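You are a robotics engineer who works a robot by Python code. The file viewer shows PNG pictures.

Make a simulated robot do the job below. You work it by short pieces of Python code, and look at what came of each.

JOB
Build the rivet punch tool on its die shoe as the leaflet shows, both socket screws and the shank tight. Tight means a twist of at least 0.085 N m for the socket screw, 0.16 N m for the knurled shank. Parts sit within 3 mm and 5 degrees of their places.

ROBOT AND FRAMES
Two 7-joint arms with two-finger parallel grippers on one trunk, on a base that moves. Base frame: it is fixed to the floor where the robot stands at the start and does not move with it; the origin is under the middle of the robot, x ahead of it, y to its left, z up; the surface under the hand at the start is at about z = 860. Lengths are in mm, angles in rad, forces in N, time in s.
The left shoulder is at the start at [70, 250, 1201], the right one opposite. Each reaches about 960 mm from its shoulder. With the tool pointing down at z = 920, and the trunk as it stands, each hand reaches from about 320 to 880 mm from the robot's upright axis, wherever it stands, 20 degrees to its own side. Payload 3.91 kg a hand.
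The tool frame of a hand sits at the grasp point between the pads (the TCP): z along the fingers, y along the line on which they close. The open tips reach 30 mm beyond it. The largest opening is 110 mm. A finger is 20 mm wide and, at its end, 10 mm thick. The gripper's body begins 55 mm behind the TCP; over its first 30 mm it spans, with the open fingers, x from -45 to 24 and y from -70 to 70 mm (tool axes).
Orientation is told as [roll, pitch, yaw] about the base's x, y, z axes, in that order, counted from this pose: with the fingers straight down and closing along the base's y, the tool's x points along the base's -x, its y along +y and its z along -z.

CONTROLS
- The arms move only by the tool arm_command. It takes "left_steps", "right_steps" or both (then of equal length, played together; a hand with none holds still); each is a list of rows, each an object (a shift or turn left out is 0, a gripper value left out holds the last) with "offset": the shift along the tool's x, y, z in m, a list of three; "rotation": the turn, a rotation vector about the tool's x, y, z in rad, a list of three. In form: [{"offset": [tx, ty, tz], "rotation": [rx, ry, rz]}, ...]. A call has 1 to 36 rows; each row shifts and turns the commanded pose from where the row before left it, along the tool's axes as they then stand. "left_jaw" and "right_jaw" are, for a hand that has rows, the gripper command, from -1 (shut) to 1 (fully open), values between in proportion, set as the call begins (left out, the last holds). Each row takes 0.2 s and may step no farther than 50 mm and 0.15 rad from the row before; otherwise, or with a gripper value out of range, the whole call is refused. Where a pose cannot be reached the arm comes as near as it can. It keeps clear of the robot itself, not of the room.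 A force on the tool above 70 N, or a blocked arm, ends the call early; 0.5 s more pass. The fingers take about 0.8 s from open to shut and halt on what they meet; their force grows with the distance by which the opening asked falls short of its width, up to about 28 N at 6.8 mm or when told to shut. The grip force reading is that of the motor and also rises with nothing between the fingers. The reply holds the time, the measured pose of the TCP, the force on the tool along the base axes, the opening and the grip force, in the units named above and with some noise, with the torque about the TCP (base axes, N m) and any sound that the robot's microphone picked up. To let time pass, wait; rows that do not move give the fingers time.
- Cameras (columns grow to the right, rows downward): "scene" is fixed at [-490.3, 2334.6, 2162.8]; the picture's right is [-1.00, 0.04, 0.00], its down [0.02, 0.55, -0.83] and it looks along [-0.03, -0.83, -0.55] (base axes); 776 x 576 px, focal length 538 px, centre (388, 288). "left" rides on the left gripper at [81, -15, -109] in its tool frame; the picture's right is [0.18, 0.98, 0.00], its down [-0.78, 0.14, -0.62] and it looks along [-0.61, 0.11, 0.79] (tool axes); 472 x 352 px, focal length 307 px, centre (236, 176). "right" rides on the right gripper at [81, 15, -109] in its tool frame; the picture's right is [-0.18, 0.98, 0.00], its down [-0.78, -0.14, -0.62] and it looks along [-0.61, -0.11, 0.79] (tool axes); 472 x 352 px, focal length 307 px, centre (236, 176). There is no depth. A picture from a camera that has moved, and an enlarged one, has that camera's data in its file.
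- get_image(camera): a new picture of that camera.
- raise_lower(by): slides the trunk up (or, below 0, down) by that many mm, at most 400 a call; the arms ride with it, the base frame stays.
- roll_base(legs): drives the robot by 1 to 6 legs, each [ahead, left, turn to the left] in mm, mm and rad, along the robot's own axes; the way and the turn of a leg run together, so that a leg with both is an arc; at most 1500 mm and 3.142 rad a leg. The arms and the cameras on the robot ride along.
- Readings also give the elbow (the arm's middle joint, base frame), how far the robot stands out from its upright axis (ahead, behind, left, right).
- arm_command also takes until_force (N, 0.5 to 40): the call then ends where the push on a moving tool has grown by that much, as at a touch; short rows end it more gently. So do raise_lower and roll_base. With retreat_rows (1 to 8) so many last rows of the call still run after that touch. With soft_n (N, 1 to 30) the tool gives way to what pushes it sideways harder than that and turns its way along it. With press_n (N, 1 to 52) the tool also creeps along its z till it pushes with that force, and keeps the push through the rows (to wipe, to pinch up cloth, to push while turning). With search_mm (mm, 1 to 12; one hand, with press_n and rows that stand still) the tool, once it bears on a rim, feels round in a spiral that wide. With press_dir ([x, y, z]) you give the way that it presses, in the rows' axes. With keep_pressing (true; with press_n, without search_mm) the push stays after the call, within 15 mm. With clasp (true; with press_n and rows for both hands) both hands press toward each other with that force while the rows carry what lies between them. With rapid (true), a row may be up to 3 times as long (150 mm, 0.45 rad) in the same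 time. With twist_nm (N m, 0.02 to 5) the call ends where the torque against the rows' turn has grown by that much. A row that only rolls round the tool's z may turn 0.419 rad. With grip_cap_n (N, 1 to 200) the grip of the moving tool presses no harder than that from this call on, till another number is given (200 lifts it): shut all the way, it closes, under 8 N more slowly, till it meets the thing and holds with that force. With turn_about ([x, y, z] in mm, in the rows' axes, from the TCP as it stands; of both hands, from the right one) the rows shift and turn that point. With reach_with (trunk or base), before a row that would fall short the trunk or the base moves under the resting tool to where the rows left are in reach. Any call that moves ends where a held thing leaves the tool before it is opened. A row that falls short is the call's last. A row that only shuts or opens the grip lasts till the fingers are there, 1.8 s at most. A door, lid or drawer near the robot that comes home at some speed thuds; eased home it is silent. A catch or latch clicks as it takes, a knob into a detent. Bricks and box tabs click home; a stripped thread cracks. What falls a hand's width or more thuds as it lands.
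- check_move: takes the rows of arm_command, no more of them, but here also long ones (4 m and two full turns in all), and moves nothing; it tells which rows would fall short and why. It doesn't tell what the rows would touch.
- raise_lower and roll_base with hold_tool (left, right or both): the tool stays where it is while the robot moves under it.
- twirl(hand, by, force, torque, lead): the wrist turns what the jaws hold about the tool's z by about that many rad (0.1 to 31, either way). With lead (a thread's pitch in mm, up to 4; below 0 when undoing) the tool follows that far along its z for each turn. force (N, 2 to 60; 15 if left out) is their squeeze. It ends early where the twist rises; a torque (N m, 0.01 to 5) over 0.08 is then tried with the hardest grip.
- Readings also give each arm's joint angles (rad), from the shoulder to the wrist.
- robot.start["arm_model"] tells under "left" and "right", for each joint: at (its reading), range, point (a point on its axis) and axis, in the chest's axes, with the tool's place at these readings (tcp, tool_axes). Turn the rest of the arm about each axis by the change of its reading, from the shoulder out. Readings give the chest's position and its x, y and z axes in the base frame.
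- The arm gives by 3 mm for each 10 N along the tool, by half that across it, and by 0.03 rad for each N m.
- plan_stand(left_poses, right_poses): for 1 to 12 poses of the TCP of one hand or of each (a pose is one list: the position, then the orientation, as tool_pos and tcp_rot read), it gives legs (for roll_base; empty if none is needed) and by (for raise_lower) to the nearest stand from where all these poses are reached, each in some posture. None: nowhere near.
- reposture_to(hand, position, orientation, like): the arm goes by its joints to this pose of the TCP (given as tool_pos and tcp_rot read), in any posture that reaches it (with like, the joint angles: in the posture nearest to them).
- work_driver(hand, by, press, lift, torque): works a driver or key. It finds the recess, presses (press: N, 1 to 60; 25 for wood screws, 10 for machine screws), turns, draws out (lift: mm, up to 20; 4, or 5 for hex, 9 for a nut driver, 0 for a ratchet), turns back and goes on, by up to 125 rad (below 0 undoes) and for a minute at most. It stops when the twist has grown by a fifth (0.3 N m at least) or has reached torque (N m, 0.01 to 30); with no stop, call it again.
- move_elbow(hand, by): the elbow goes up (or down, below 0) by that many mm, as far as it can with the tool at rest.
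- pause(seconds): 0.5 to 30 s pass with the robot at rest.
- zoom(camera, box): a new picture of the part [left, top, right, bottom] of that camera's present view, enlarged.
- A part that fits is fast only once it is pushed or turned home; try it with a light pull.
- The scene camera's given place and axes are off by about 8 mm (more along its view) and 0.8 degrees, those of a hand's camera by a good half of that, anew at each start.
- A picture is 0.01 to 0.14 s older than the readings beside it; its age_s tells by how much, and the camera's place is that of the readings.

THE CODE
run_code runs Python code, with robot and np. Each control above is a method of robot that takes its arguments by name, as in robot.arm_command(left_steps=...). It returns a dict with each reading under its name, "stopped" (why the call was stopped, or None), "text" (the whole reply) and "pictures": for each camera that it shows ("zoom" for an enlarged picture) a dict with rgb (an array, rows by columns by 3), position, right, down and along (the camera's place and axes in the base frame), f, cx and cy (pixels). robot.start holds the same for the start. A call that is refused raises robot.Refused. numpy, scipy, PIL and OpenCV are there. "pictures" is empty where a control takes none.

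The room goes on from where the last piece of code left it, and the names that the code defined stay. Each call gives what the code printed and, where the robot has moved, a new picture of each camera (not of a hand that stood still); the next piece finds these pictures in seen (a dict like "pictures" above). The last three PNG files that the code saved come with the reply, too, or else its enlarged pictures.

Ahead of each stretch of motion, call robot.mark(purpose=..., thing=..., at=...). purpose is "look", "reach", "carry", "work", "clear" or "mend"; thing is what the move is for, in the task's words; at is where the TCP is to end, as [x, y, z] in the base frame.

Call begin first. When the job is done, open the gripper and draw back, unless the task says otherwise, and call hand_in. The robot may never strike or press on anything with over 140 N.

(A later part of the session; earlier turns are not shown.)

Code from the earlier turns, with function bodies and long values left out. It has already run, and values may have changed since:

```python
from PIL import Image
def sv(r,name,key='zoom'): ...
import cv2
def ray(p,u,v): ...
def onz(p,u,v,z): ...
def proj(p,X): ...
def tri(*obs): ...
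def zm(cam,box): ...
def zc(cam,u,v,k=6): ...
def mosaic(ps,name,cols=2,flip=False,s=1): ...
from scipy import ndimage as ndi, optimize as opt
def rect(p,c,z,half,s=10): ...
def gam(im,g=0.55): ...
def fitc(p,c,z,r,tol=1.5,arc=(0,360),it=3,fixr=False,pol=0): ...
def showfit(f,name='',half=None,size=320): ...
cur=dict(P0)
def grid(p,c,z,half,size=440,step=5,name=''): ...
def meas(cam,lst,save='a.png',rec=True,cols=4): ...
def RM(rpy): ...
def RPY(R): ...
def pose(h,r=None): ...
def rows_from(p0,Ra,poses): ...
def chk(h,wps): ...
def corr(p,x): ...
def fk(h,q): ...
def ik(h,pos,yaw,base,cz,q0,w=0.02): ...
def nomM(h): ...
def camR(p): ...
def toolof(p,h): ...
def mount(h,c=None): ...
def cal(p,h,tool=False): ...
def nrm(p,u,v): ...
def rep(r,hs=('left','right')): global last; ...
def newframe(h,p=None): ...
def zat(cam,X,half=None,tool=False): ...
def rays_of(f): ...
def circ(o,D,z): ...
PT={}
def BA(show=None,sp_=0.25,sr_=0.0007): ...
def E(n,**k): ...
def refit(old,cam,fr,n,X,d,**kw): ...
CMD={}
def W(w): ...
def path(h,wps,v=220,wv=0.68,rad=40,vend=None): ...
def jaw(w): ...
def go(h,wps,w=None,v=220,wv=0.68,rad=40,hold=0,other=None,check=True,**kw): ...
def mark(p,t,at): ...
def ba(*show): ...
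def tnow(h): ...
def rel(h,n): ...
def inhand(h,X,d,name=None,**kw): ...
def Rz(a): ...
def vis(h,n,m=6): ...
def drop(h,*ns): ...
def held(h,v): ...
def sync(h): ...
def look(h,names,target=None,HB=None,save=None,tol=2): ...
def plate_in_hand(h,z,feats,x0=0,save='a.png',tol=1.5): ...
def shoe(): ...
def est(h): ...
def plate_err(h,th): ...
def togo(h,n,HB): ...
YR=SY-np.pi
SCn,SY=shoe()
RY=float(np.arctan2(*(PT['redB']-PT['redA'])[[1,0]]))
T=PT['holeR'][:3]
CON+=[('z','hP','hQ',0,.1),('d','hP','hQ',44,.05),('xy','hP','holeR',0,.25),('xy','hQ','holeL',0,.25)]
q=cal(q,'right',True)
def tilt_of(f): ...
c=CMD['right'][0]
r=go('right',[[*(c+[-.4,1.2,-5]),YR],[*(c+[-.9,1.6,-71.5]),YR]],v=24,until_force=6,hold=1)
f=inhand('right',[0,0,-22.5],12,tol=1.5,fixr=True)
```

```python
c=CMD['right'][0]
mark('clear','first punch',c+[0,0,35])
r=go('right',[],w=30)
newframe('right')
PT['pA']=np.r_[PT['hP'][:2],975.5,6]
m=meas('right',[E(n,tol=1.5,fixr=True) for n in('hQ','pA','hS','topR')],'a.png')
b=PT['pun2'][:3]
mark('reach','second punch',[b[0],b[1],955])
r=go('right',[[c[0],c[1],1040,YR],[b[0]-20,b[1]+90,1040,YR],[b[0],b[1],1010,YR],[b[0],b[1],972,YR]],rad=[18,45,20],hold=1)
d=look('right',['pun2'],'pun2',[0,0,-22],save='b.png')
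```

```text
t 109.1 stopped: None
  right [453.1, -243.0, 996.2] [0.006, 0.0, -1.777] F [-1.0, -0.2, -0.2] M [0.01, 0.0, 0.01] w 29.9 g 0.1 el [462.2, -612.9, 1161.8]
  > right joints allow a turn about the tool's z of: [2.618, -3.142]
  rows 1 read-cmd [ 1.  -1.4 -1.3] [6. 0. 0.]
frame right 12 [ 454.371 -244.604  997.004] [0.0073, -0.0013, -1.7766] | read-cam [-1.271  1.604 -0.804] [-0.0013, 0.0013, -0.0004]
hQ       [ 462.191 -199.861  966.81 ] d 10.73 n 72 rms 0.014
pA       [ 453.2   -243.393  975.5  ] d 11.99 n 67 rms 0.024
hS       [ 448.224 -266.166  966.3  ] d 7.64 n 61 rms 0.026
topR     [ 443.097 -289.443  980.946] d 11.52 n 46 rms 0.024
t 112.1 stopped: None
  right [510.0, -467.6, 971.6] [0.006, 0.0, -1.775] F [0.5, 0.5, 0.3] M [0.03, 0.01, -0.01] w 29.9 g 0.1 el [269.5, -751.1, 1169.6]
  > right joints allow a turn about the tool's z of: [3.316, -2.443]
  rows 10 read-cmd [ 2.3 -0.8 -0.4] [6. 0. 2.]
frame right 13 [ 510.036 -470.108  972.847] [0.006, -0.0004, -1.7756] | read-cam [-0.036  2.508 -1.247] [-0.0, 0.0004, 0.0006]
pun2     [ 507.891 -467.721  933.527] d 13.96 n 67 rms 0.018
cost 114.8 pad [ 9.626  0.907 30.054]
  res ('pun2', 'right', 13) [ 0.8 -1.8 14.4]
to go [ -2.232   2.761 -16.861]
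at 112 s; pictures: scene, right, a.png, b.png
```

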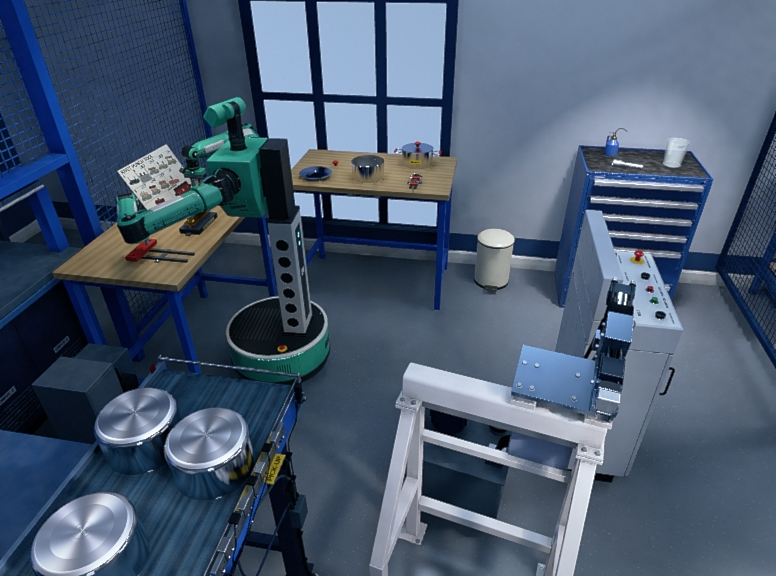

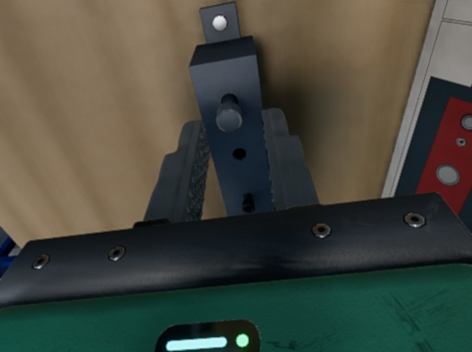

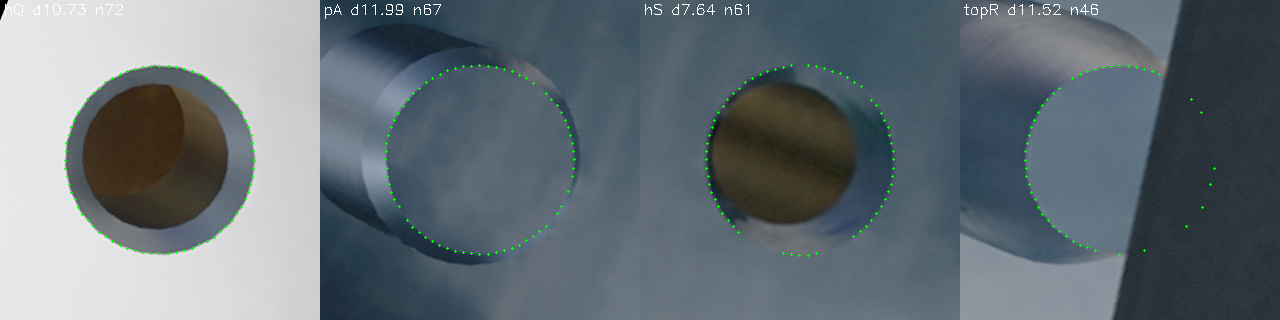

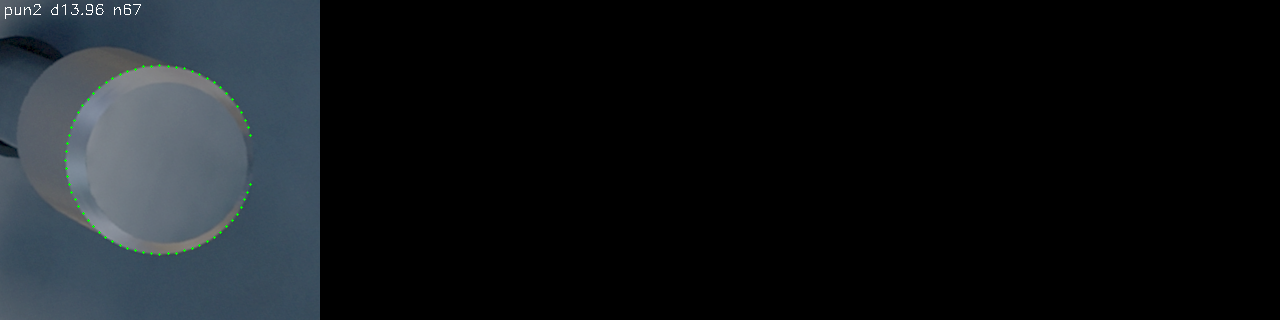

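```python
CON+=[('z','hS','hP',0,.1),('r','hP','hQ',0,.03),('d','hS','hP',24,.05),('r','pA','pun2',0,.02)]
m=meas('right',[('pun2',[507.7,-468.2,933.5],12,dict(tol=.5,fixr=True))],None)
ba('pun2','hP','hQ','hS','pA')
d=rel('right','pun2')+[0,0,22];print(d)
r=go('right',[[*(CMD['right'][0]+d*[.8,.8,1]),YR]],v=50)
r=go('right',[],w=0)
assert 11<r['right_width']<15
T=PT['hQ'][:3]
mark('carry','second punch',[T[0],T[1],998])
c=CMD['right'][0]
r=go('right',[[c[0],c[1],1040,YR],[c[0]-15,c[1]+85,1095,YR],[T[0],T[1],1095,YR],[T[0],T[1],1066,YR]],rad=[25,45,20],hold=2,v=180)
newframe('right')
f=inhand('right',[0,0,-22.5],12,tol=1.5,fixr=True);print(tilt_of(f))
m=meas('right',[E(n,tol=1.5,fixr=True) for n in('hQ','hT')],'a.png')
q=cal(zc('right',234,95,3.5),'right',True)
Image.fromarray(cv2.resize(gam(np.asarray(q['rgb'])),None,fx=2,fy=2,interpolation=cv2.INTER_CUBIC)).save('b.png')
```

```text
pun2     [ 507.667 -468.215  933.5  ] d 11.98 n 70 rms 0.023
cost 109.3 pad [ 9.63   0.929 30.056]
left rot mrad [-8.8  7.6 -1.6] t [-1.73  5.19 -1.22] sd [0.7 0.9 1.3] [0.23 0.19 0.53]
right rot mrad [ 2.3  3.4 -7.2] t [-1.47  0.33 -3.85] sd [1.3 1.2 1.3] [0.3  0.29 0.55]
 hP      [ 453.   -243.13  966.26] d 10.84 sd [0.23 0.25 0.61] 1
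 hQ      [ 462.05 -200.06  966.25] d 10.82 sd [0.23 0.24 0.62] 3
 hS      [ 448.15 -266.63  966.25] d 7.68 sd [0.21 0.25 0.6 ] 1
 pA      [ 453.29 -243.38  976.13] d 12.00 sd [0.44 0.93 1.74] 1
 pun2    [ 507.66 -466.88  933.65] d 12.00 sd [0.24 0.25 0.6 ] 7
[ -2.261   2.164 -16.837]
t 113.1 stopped: None
  right [508.1, -467.3, 955.5] [0.006, 0.0, -1.775] F [0.7, -0.6, 1.3] M [0.01, 0.0, 0.01] w 29.9 g 0.2 el [268.0, -754.5, 1165.7]
  > right joints allow a turn about the tool's z of: [3.316, -2.443]
  rows 4 read-cmd [ 2.2 -2.2  0.3] [6. 0. 2.]
t 113.7 stopped: None
  right [508.0, -467.6, 955.6] [0.005, 0.001, -1.774] F [-0.7, 0.5, -0.3] M [0.02, 0.04, 0.0] w 12.8 g 28.2 el [268.1, -752.9, 1168.1]
  > right joints allow a turn about the tool's z of: [3.316, -2.443]
  rows 1 read-cmd [ 2.1 -2.5  0.4] [5. 1. 3.]
t 117.6 stopped: None
  right [462.9, -201.6, 1063.9] [0.005, 0.001, -1.774] F [0.5, -0.5, 0.5] M [0.0, 0.0, -0.01] w 12.8 g 28.5 el [492.0, -568.8, 1215.1]
  > right joints allow a turn about the tool's z of: [2.618, -3.316]
  rows 15 read-cmd [ 0.8 -1.5 -2.1] [5. 1. 3.]
frame right 14 [ 462.974 -202.199 1064.56 ] [0.0067, 0.0006, -1.7763] | read-cam [-0.074  0.599 -0.66 ] [-0.0017, 0.0004, 0.0023]
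in hand (fwd,left,up): [ -0.27    0.046 -22.5  ] d 11.87 n 48 by size [  0.63   -0.124 -24.037]
(array([ 0.004,  0.002, -0.269,  0.048,  5.939]), array([0.003, 0.003]))
hQ       [ 461.709 -198.713  966.246] d 10.88 n 58 rms 0.031
hT       [ 466.619 -175.305  966.3  ] d 7.59 n 72 rms 0.015
at 118 s; pictures: scene, right, a.png, b.png
```

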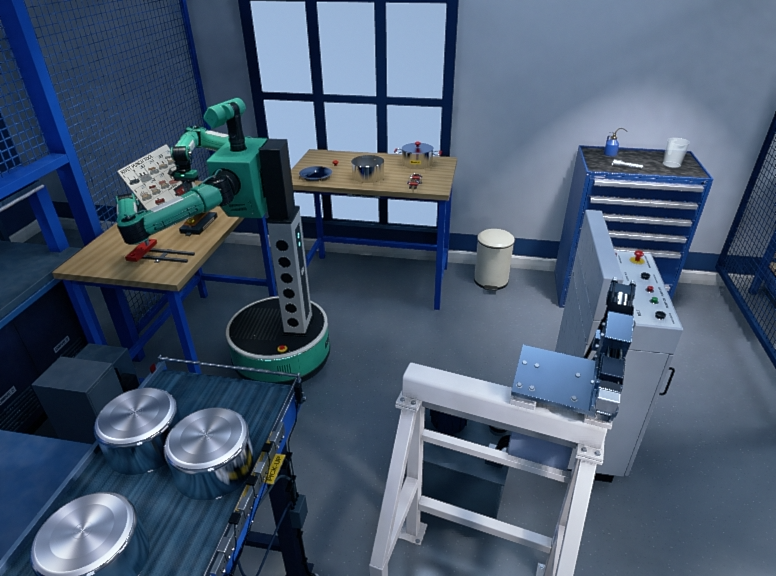

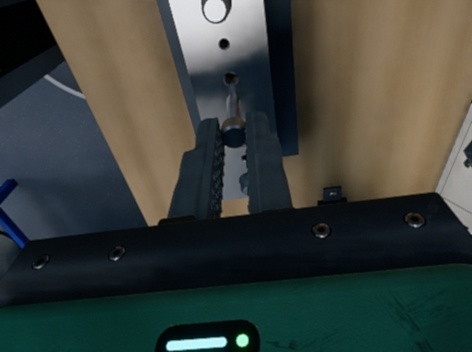

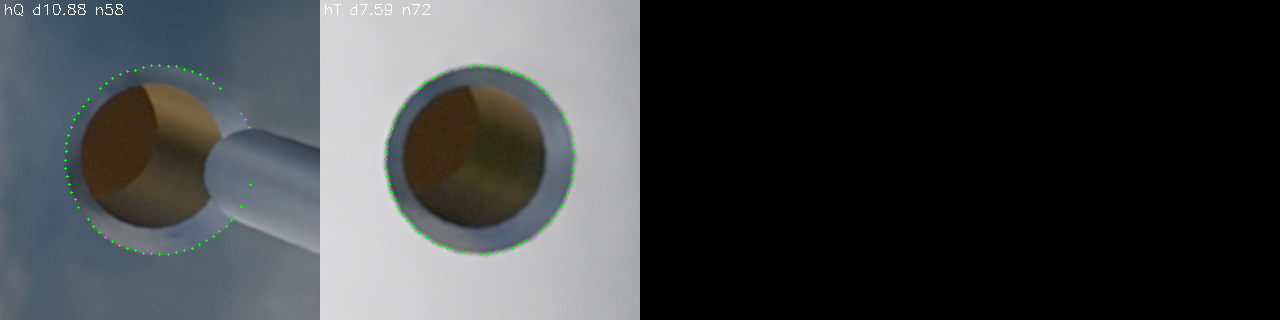

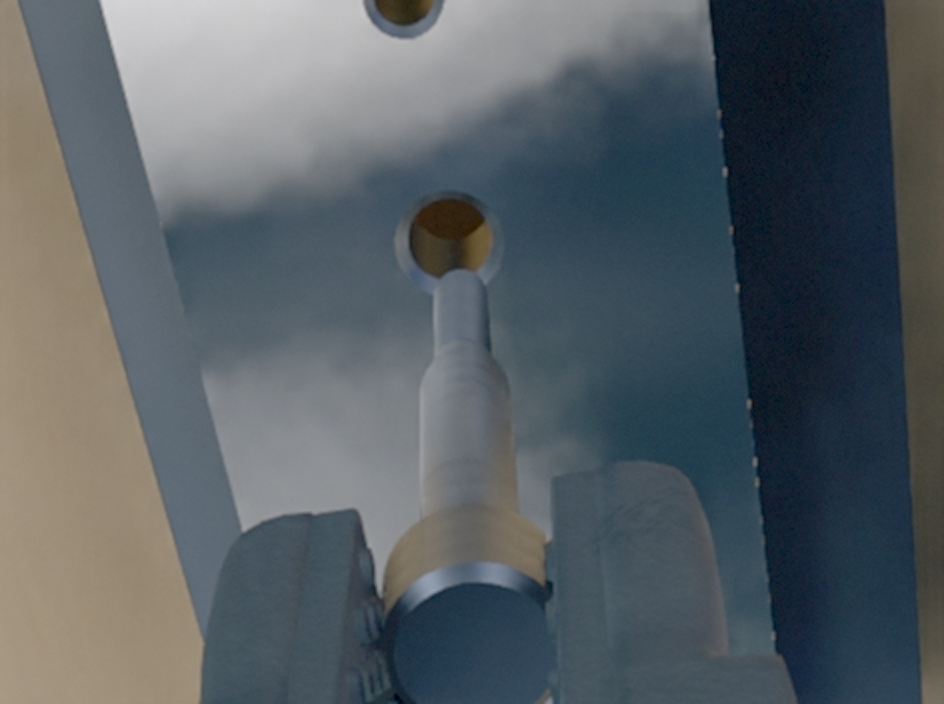

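```python
m=meas('right',[E('topL',tol=1.5,fixr=True)],None)
CON+=[('z','hT','hP',0,.1),('d','hT','hQ',24,.05)]
ba('hQ','hT')
d=rel('right','hQ')-held('right',[0,0,-92.5]);d2=rel('right','hQ')-held('right',[0,0,-32.8]);print(d,d2)
c=CMD['right'][0]
r=go('right',[[*(c+d*[.8,.8,0]+[0,0,-2.5]),YR],[*(c+d2*[.8,.8,1]+[0,0,-1.5]),YR]],v=24,until_force=6,hold=1)
newframe('right')
m=meas('right',[E(n,tol=1.5,fixr=True) for n in('hT','topL')],'a.png')
ba('hQ');print(rel('right','hQ')-held('right',[0,0,-32.8]))
f=inhand('right',[0,0,-22.5],12,tol=1.5,fixr=True)
Image.fromarray(gam(np.asarray(zc('right',234,125,3)['rgb']),.55)).save('b.png')
```

```text
topL     [ 471.513 -152.168  987.191] d 11.65 n 56 rms 0.015
cost 113.8 pad [ 9.631  0.927 30.056]
left rot mrad [-8.8  7.5 -1.7] t [-1.73  5.18 -1.19] sd [0.7 0.9 1.3] [0.23 0.19 0.53]
right rot mrad [ 2.3  3.  -7.3] t [-1.42  0.33 -3.84] sd [1.3 1.2 1.2] [0.3  0.28 0.55]
 hQ      [ 462.05 -199.96  966.13] d 10.84 sd [0.21 0.23 0.61] 4
 hT      [ 466.97 -176.47  966.16] d 7.61 sd [0.23 0.23 0.61] 1
[-1.946  3.341 -6.296] [ -1.543   3.267 -65.995]
t 121.2 stopped: None
  right [462.2, -200.1, 998.5] [0.005, 0.001, -1.774] F [-0.6, -0.3, -0.3] M [-0.01, 0.02, -0.01] w 12.8 g 27.5 el [494.2, -567.2, 1175.8]
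  > right joints allow a turn about the tool's z of: [2.618, -3.316]
  rows 17 read-cmd [ 1.4 -2.7 -0. ] [5. 1. 3.]
frame right 15 [ 461.531 -200.448  998.605] [0.0043, 0.0004, -1.7735] | read-cam [ 0.669  0.348 -0.105] [0.0007, 0.0006, -0.0005]
hT       [ 466.191 -176.579  966.164] d 7.69 n 71 rms 0.018
topL     [ 471.116 -153.23   987.186] d 11.64 n 72 rms 0.010
cost 115.4 pad [ 9.633  0.939 30.058]
left rot mrad [-8.8  7.5 -1.8] t [-1.7   5.16 -1.23] sd [0.7 0.9 1.3] [0.23 0.19 0.53]
right rot mrad [ 2.4  3.1 -7.4] t [-1.41  0.34 -3.85] sd [1.3 1.2 1.2] [0.3  0.28 0.55]
 hQ      [ 462.01 -199.95  966.2 ] d 10.84 sd [0.2  0.23 0.61] 4
[-0.302  0.578  0.81 ]
in hand (fwd,left,up): [ -0.312   0.111 -22.5  ] d 12.01 n 54 by size [ -0.346   0.117 -22.442]
at 121 s; pictures: scene, right, a.png, b.png
```

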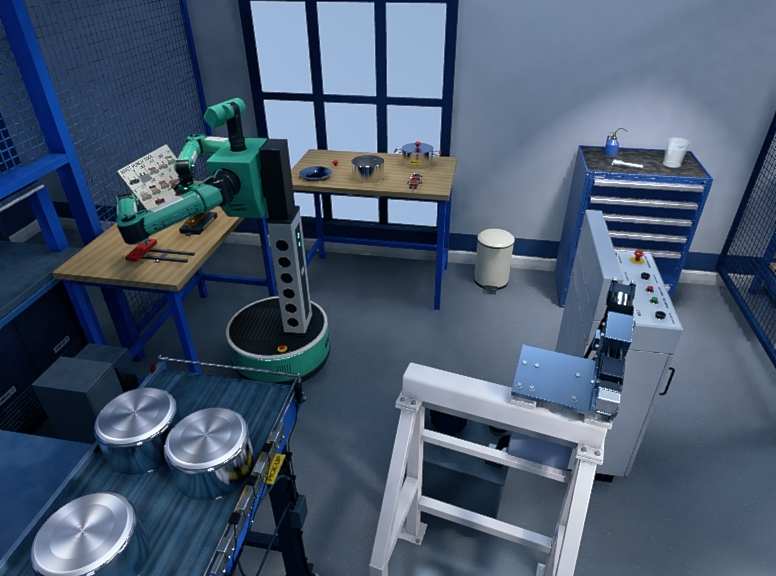

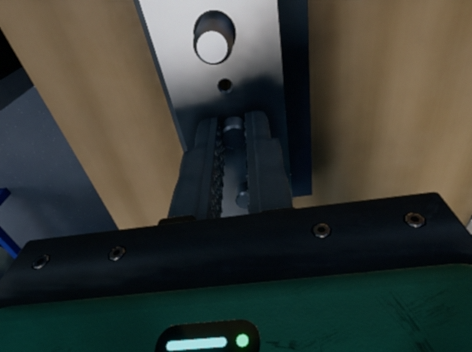

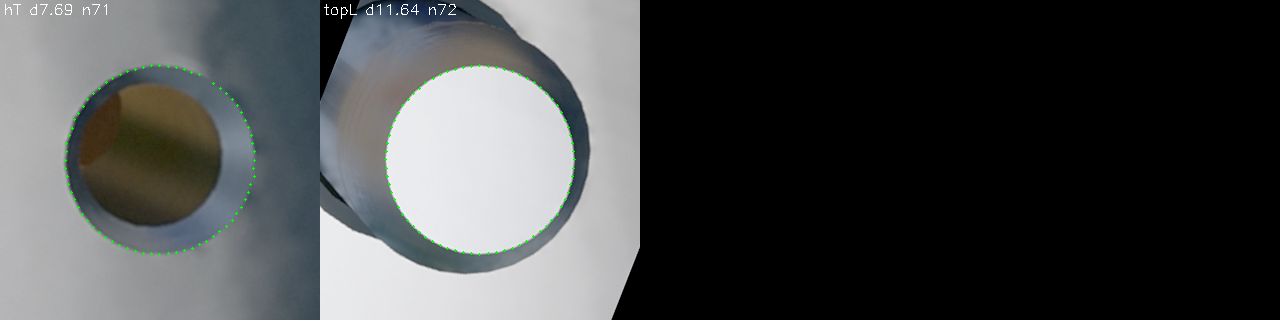

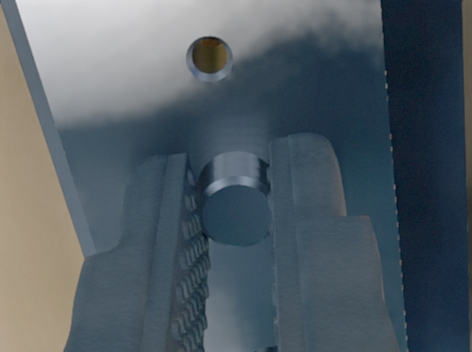

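```python
c=CMD['right'][0]
mark('clear','second punch',c+[0,0,35])
r=go('right',[],w=28)
newframe('right');newframe('left')
PT['pB']=np.r_[PT['hQ'][:2],976,6];CON+=[('r','pB','pun2',0,.02)]
m=meas('right',[E(n,tol=1.2,fixr=True) for n in('hT','topL','pB','pA')],'a.png')
u=(PT['redB']-PT['redA'])[:3]/140
m=meas('left',[E('redC',tol=1.5,fixr=True),E('redB',tol=1.5,fixr=True),('redS',PT['redC'][:3]-46*u,8.6,dict(tol=1.2)),('redT',PT['redC'][:3]+46*u,8.6,dict(tol=1.2))],'b.png')
ba('pA','pB','hQ','redC','redS','redT')
dl=rel('left','redC');print(dl)
TL=CMD['left'][0]+dl*[.8,.8,1]+[0,0,10]
b=np.array([491,-544.5,920])
mark('reach','red top plate',TL)
r=go('right',[[c[0],c[1],1040,YR],[b[0]-12,b[1]+100,1040,YR],[b[0],b[1],1010,YR],[b[0],b[1],962,YR]],rad=[18,45,20],hold=1,other=dict(wps=[[*TL,RY]],v=60,delay=5))
newframe('right');newframe('left')
PC,PA=plate_in_hand('left',-10,[(-46,2*PT['redS'][3]),(0,12.63)],save='c.png',tol=2)
```

```text
t 121.9 stopped: None
  right [462.6, -199.6, 998.1] [0.004, -0.001, -1.774] F [-0.6, -1.0, 0.1] M [0.0, -0.02, 0.03] w 27.6 g 0.1 el [494.2, -567.2, 1175.8]
  > right joints allow a turn about the tool's z of: [2.618, -3.316]
  rows 1 read-cmd [ 1.8 -2.2 -0.4] [ 4. -1.  3.]
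frame right 16 [ 461.894 -199.224  998.325] [0.0044, -0.0011, -1.7763] | read-cam [ 0.706 -0.376 -0.225] [-0.0004, 0.0001, 0.0023]
frame left 32 [648.198  77.491 945.303] [-0.0, 0.0037, 1.3668] | read-cam [-0.998  0.609 -0.103] [0.001, 0.0003, -0.0008]
hT       [ 466.227 -175.768  966.239] d 7.70 n 70 rms 0.018
topL     [ 471.189 -152.427  987.219] d 11.64 n 72 rms 0.011
pB       [ 461.541 -199.356  976.   ] d 12.00 n 65 rms 0.028
pA       [ 452.514 -242.591  976.169] d 12.06 n 54 rms 0.035
redC     [647.861  75.298 896.841] d 12.63 n 72 rms 0.016
redB     [662.274 143.417 896.836] d 18.97 n 52 rms 0.023
redS     [638.377  30.495 896.841] d 7.94 n 72 rms 0.010
redT     [657.329 120.057 896.84 ] d 7.96 n 56 rms 0.016
cost 119.5 pad [ 9.636  0.956 30.059]
left rot mrad [-8.8  7.3 -1.9] t [-1.64  5.15 -1.27] sd [0.7 0.9 1.2] [0.22 0.18 0.52]
right rot mrad [ 2.4  3.1 -7.6] t [-1.41  0.34 -3.89] sd [1.2 1.2 1.2] [0.29 0.27 0.55]
 hQ      [ 461.96 -199.9   966.26] d 10.84 sd [0.2  0.23 0.6 ] 4
 pA      [ 453.17 -243.29  976.04] d 12.01 sd [0.27 0.54 1.  ] 2
 pB      [ 462.12 -200.2   975.65] d 12.01 sd [0.43 0.95 1.8 ] 1
 redC    [648.34  75.48 896.66] d 12.66 sd [0.38 0.35 0.85] 3
 redS    [638.83  30.49 896.84] d 7.96 sd [ 0.7   6.09 30.  ] 1
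 redT    [657.83 120.29 896.84] d 7.98 sd [ 3.02 22.99 30.  ] 1
[ -0.315  -1.948 -48.994]
t 125.5 stopped: None
  right [492.8, -545.8, 963.7] [0.004, 0.001, -1.774] F [-0.3, 0.4, -0.3] M [0.02, -0.03, 0.0] w 27.6 g 0.1 el [197.2, -773.0, 1180.3]
  left [646.4, 73.6, 906.6] [0.001, 0.002, 1.366] F [0.1, -0.4, -0.1] M [0.01, -0.01, 0.0] w 72.0 g 0.0 el [487.9, 405.9, 1151.0]
  > left joints allow a turn about the tool's z of: [2.269, -3.665]
  > right joints allow a turn about the tool's z of: [3.665, -2.269]
  rows 13 read-cmd [ 1.8 -1.3  1.7] [4. 1. 3.]
  rows 13 read-cmd [-1.8 -0.3 -4.4] [1. 2. 5.]
frame right 17 [ 492.225 -546.573  964.708] [0.004, -0.0008, -1.7768] | read-cam [ 0.575  0.773 -1.008] [-0.0, 0.0018, 0.0028]
frame left 33 [647.601  73.368 907.664] [0.0006, -0.0007, 1.366] | read-cam [-1.201  0.232 -1.064] [0.0004, 0.0027, 0.0]
-46 [-43.503   0.04  -10.   ] d 7.92 n 72
0 [  2.172  -0.155 -10.   ] d 12.61 n 62
plate centre in hand [  2.751  -0.089 -10.854] yaw -0.0043 scale 0.9929
at 125 s; pictures: scene, right, left, a.png, b.png, c.png
```

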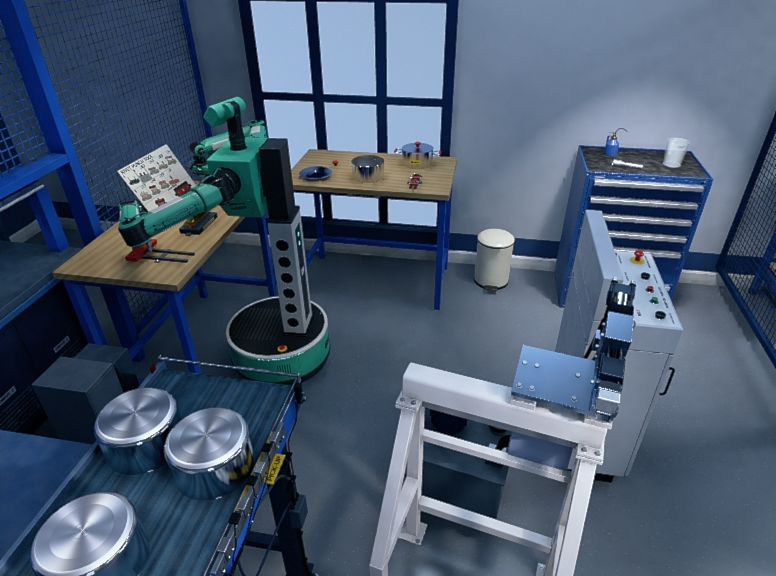

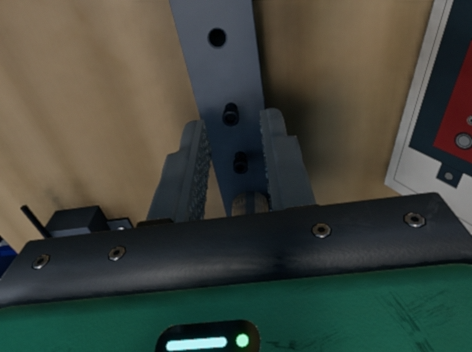

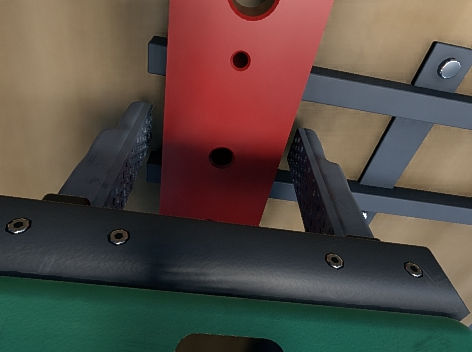

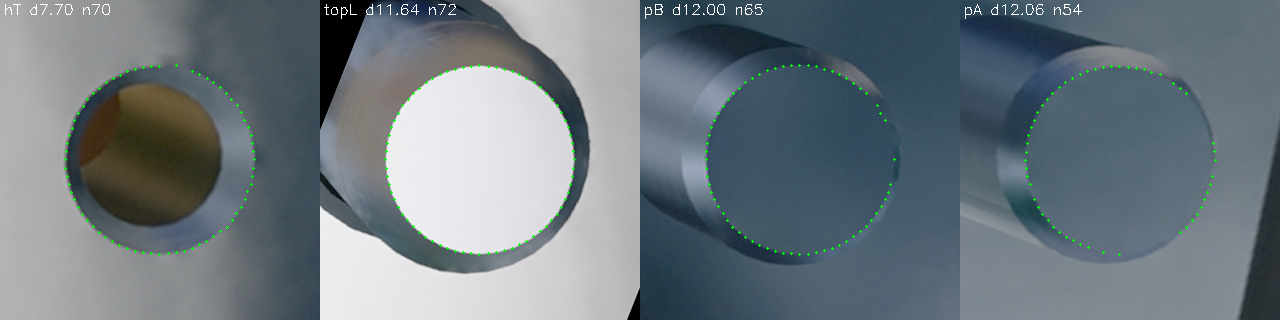

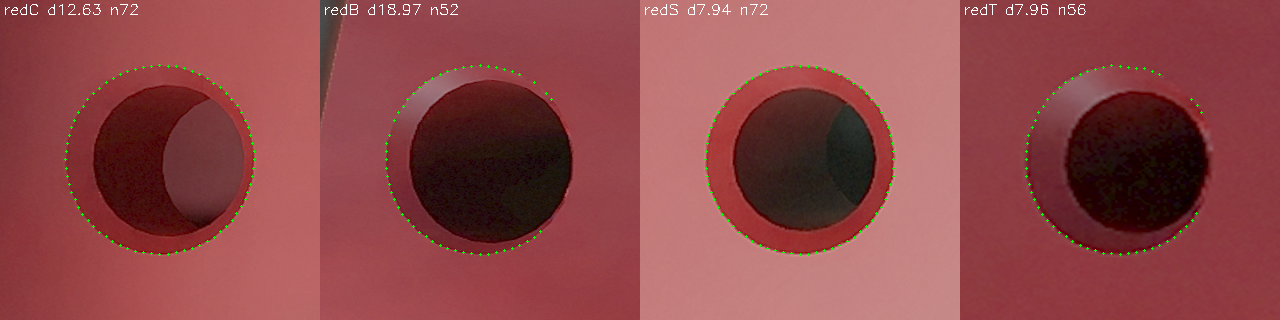

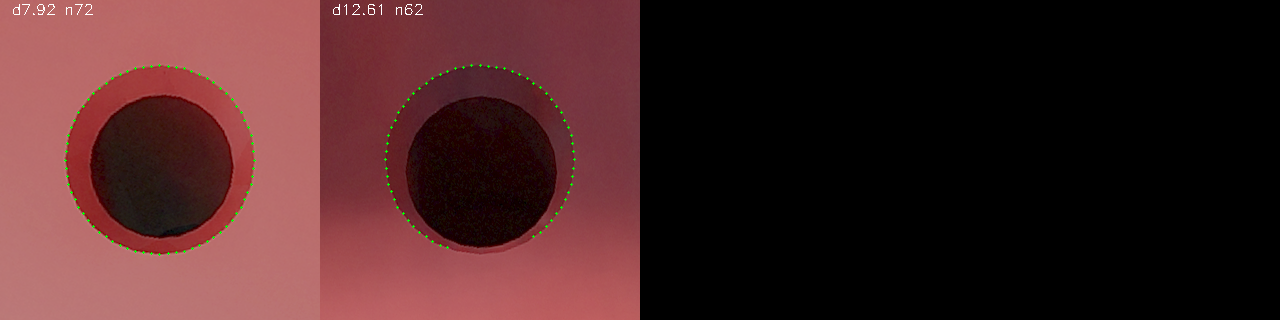

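```python
CON+=[('z','redS','redC',0,.05),('z','redT','redC',0,.05)]
qk=cal(zc('right',75,215,3.5),'right')
Image.fromarray(cv2.resize(gam(np.asarray(qk['rgb']),.5),None,fx=2,fy=2,interpolation=cv2.INTER_CUBIC)).save('a.png')
c=CMD['left'][0]
r=go('left',[[*(c+Rz(RY)@[2.3,0,-1]),RY]],v=30,w=64)
r=go('left',[],w=0)
newframe('left')
RF=[(-46,7.96),(0,12.66)]
PC,PA=plate_in_hand('left',-10,RF,save='c.png',tol=2)
SCn,SY=shoe();Y=SY;T=SCn-Rz(Y)@PC
mark('carry','red top plate',[T[0],T[1],1000])
c=CMD['left'][0]
r=go('left',[[c[0],c[1],c[2]+14,RY]],v=45,hold=1)
newframe('left')
PC,PA=plate_in_hand('left',-10,RF,save='c.png',tol=2)
```

```text
t 126.2 stopped: None
  left [646.9, 76.1, 906.8] [0.003, 0.002, 1.366] F [0.5, 0.5, -0.6] M [0.01, 0.01, -0.01] w 63.8 g 0.0 el [484.1, 405.3, 1152.1]
  > left joints allow a turn about the tool's z of: [2.269, -3.665]
  rows 2 read-cmd [-1.8 -0.1 -3.2] [3. 2. 5.]
t 127.2 stopped: None
  left [646.5, 76.0, 906.4] [0.001, 0.002, 1.366] F [0.1, 0.2, 0.5] M [-0.12, 0.15, -0.02] w 56.1 g 28.4 el [484.1, 405.3, 1152.1]
  > left joints allow a turn about the tool's z of: [2.269, -3.665]
  rows 1 read-cmd [-2.2 -0.2 -3.6] [1. 2. 5.]
frame left 34 [647.677  75.455 906.95 ] [0.0024, -0.0002, 1.3662] | read-cam [-1.177  0.545 -0.55 ] [-0.0014, 0.0022, -0.0002]
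-46 [-45.334   0.206 -10.   ] d 7.98 n 72
0 none
code30:20: RankWarning: Polyfit may be poorly conditioned
  k=np.polyfit(s,C,1);sc_=np.linalg.norm(k[0]);o=fs[0][1]['p']['position']
plate centre in hand [  35.686    9.966 -133.804] yaw -0.0045 scale 0.4928
t 128.6 stopped: None
  left [646.8, 76.5, 920.5] [-0.001, 0.002, 1.368] F [-0.6, 0.1, -6.1] M [0.01, 0.0, -0.02] w 56.1 g 28.0 el [480.9, 406.8, 1157.0]
  > left joints allow a turn about the tool's z of: [2.269, -3.665]
  rows 5 read-cmd [-1.9  0.3 -3.5] [-1.  2.  7.]
frame left 35 [648.883  75.704 921.046] [-0.002, 0.0003, 1.3657] | read-cam [-2.083  0.796 -0.546] [0.001, 0.0017, 0.0023]
-46 [-45.346   0.198 -10.   ] d 7.98 n 72
0 none
code30:20: RankWarning: Polyfit may be poorly conditioned
  k=np.polyfit(s,C,1);sc_=np.linalg.norm(k[0]);o=fs[0][1]['p']['position']
plate centre in hand [  35.645    9.953 -133.741] yaw -0.0044 scale 0.4929
at 129 s; pictures: scene, left, a.png, c.png
```

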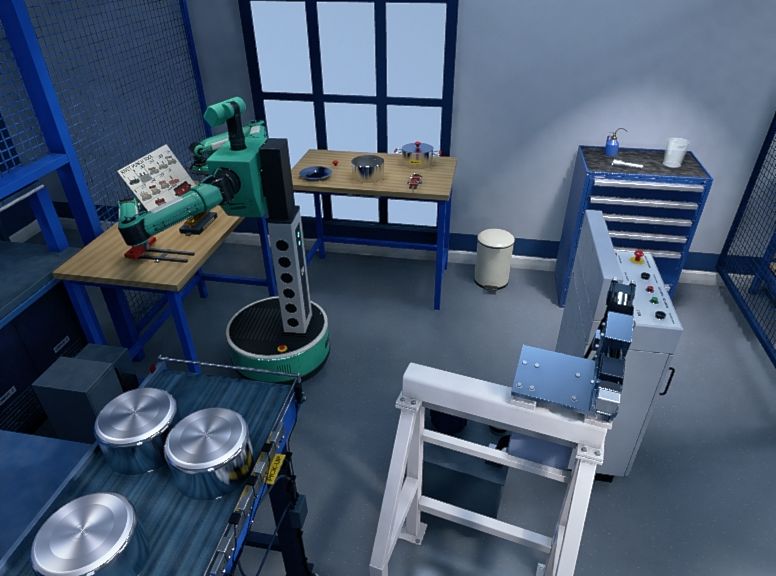

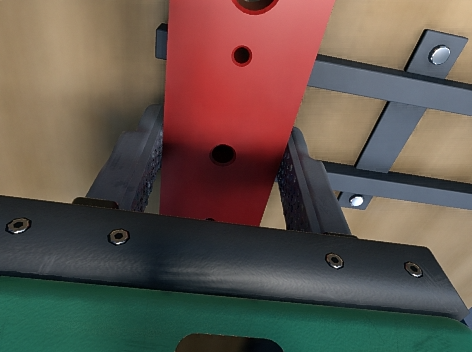

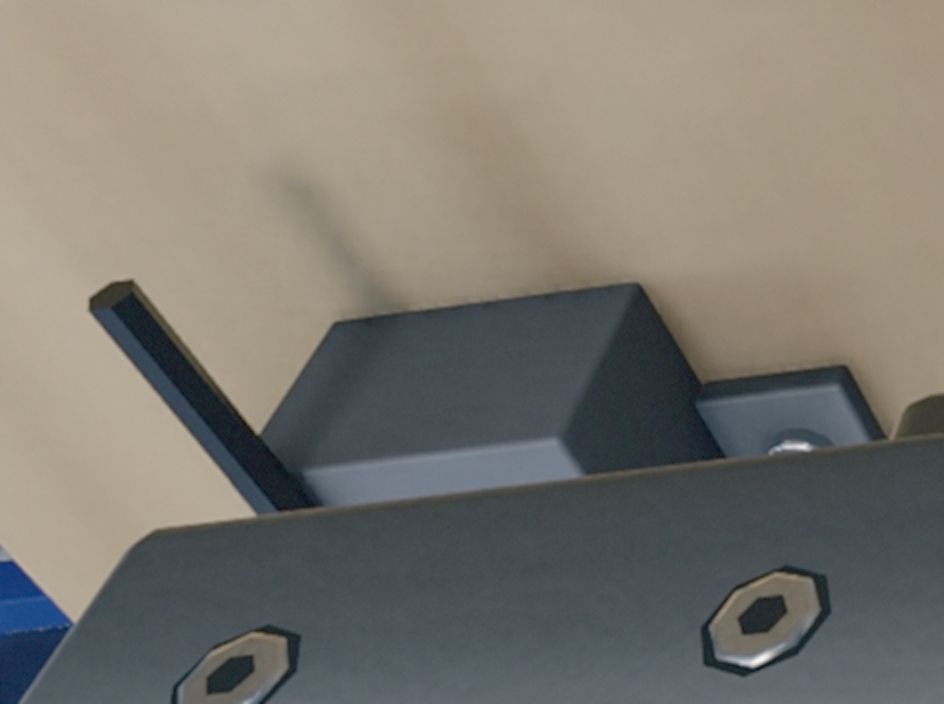

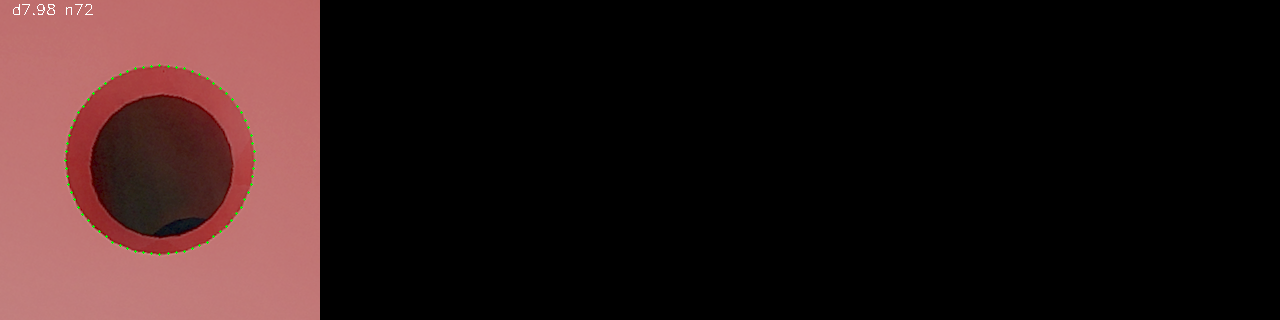

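```python
PC,PA=plate_in_hand('left',-10,RF,save='c.png',tol=.5,x0=.6)
assert np.linalg.norm(PC-[0,0,-10])<2
T=SCn-Rz(Y)@PC
mark('carry','red top plate',[T[0],T[1],1000])
CMD['left']=(est('left')[0],CMD['left'][1]);c=CMD['left'][0]
r=go('left',[[c[0],c[1],975,RY],[c[0]-50,c[1]-80,1048,Y],[T[0],T[1],1048,Y],[T[0],T[1],1027,Y]],rad=[30,45,20],v=190,hold=2)
newframe('left')
PC,PA=plate_in_hand('left',-10,RF,save='c.png',tol=.5,x0=.6)
e=plate_err('left',24)
```

```text
-46 [-45.346   0.199 -10.   ] d 7.98 n 72
0 [  0.709   0.017 -10.   ] d 12.72 n 72
plate centre in hand [ 0.612  0.006 -9.855] yaw -0.0040 scale 1.0012
t 132.7 stopped: None
  left [455.5, -220.7, 1025.7] [-0.001, 0.0, 1.368] F [0.5, -0.8, -5.4] M [-0.02, -0.01, 0.0] w 56.1 g 27.7 el [606.2, 119.8, 1202.3]
  > left joints allow a turn about the tool's z of: [3.142, -2.618]
  rows 16 read-cmd [-1.8  1.4 -1.3] [-1.  0.  5.]
frame left 36 [ 457.011 -221.902 1026.839] [-0.0016, 0.0005, 1.366] | read-cam [-1.511  1.202 -1.139] [0.0006, -0.0005, 0.002]
-46 [-45.382   0.192 -10.   ] d 7.98 n 72
0 [  0.678   0.01  -10.   ] d 12.71 n 71
plate centre in hand [ 0.573 -0.003 -9.842] yaw -0.0040 scale 1.0013
to posts [array([ 0.495, -0.383, -5.632]), array([  0.551,  -0.171, -11.89 ])]
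at 133 s; pictures: scene, left, c.png
```

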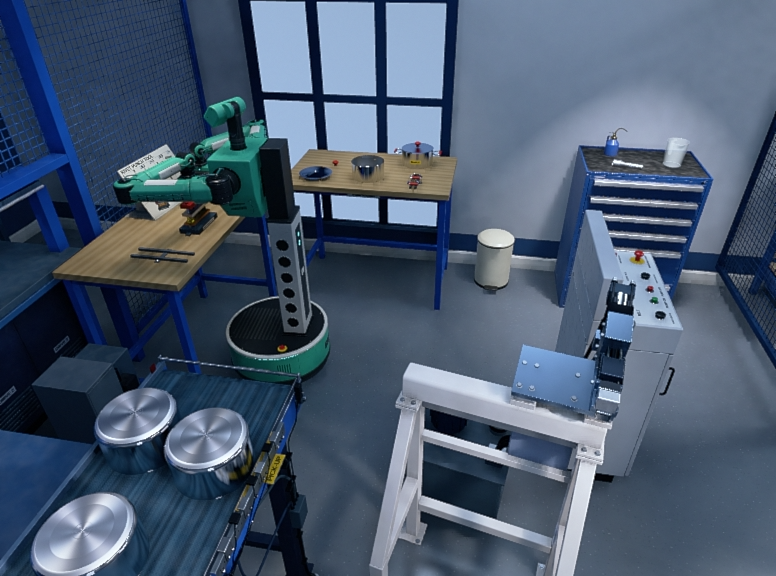

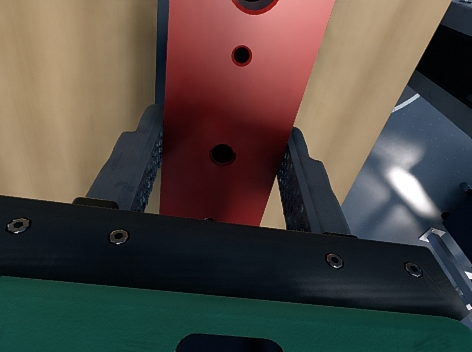

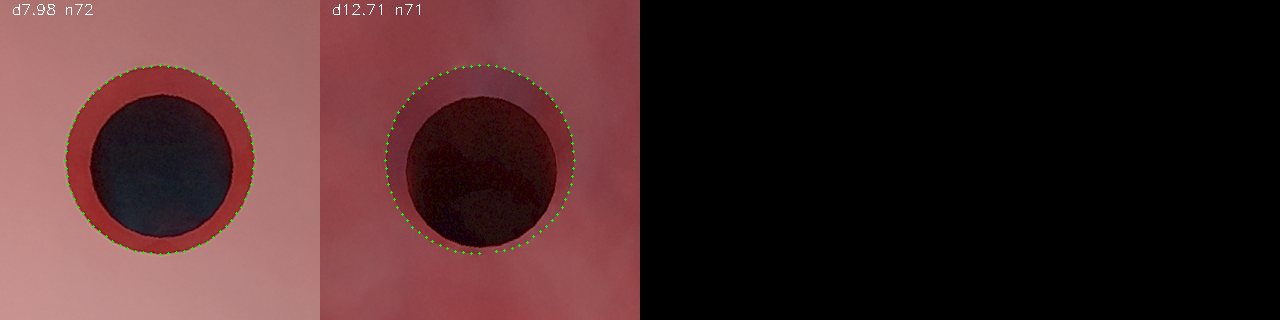

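```python
c=CMD['left'][0];e2=np.array([.3,-.2,0])
r=go('left',[[*(c+e2+[0,0,-2]),Y],[*(c+e2+[0,0,-5.6-21-3]),Y]],v=18,until_force=10,hold=1)
newframe('left');e=plate_err('left',24)
PC,PA=plate_in_hand('left',-10,RF,save='c.png',tol=.5,x0=.6)
sv(robot.zoom(camera='scene',box=[165,188,235,240]),'b.png');
```

```text
t 135.4 stopped: None
  left [458.1, -221.0, 996.4] [0.001, 0.002, 1.367] F [-1.2, -0.1, -0.9] M [0.01, 0.13, 0.0] w 56.1 g 28.1 el [603.3, 121.7, 1187.8]
  > left joints allow a turn about the tool's z of: [3.142, -2.793]
  rows 11 read-cmd [ 0.5  1.3 -1. ] [1. 2. 4.]
frame left 37 [ 456.911 -221.316 1000.046] [0.001, 0.0021, 1.367] | read-cam [ 1.189  0.316 -3.646] [-0.0, -0.0001, 0.0]
to posts [array([-0.665, -0.482, 22.544]), array([-0.61, -0.27, 16.03])]
-46 [-45.382   0.179 -10.   ] d 7.97 n 72
0 [  0.666   0.    -10.   ] d 12.71 n 65
plate centre in hand [ 0.582 -0.01  -9.873] yaw -0.0039 scale 1.0011
at 135 s; pictures: scene, left, c.png, b.png
```

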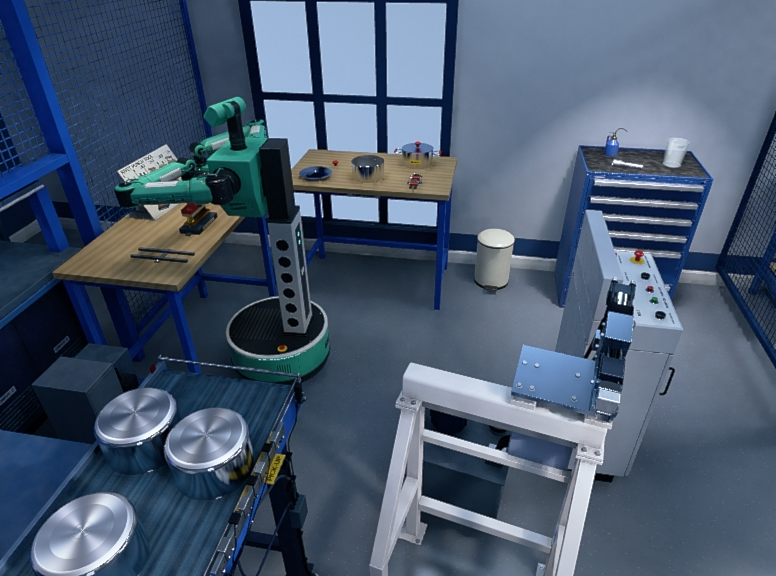

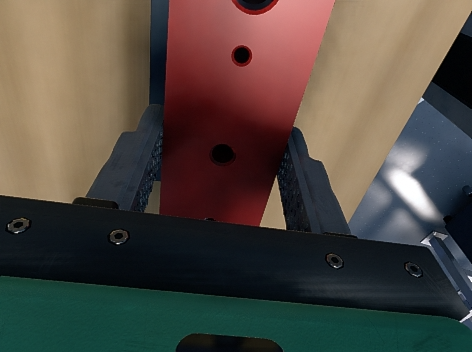

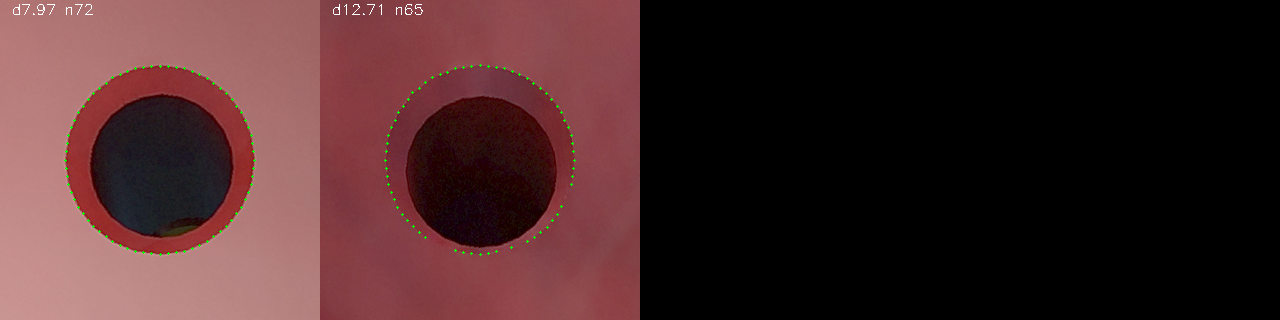

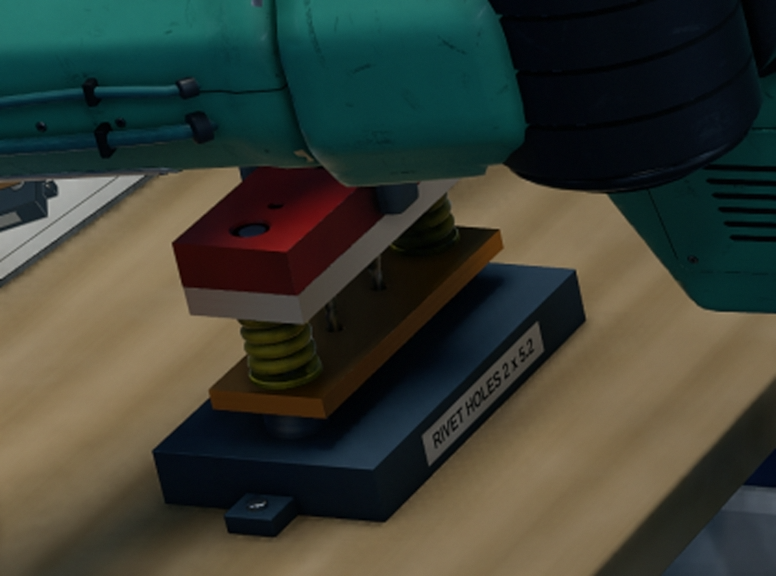

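```python
newframe('right')
p2=cal(zc('right',231,115,6),'right');p3=cal(zc('right',241,164,6),'right')
ims=[cv2.resize(gam(np.asarray(q['rgb']),.4)[50:300,110:360],None,fx=2.6,fy=2.6,interpolation=cv2.INTER_CUBIC) for q in(p2,p3)]
mosaic(ims,'a.png',2)
X2=onz(cur['right'],231,118.5,921);X1=onz(cur['right'],241,168,921)
mosaic([gam(grid(p2,X2,921,10,size=600,step=1),.7),gam(grid(p3,X1,921,10,size=600,step=1),.7)],'b.png',2)
print(X2,X1)
m=meas('right',[('rk1',onz(cur['right'],217.5,37.5,908),9.5,dict(tol=1.5))],'c.png',rec=False)
print(PT['pun1'])
```

```text
frame right 18 [ 493.857 -546.438  963.073] [0.0027, -0.0014, -1.7756] | read-cam [-0.757  0.338  0.027] [0.0013, 0.0024, 0.0016]
[ 492.596 -544.432  921.   ] [ 485.524 -578.471  921.   ]
rk1      [ 500.037 -505.684  908.   ] d 8.86 n 72 rms 0.012
[ 499.437 -505.879  933.672    5.989]
at 135 s; pictures: a.png, b.png, c.png
```

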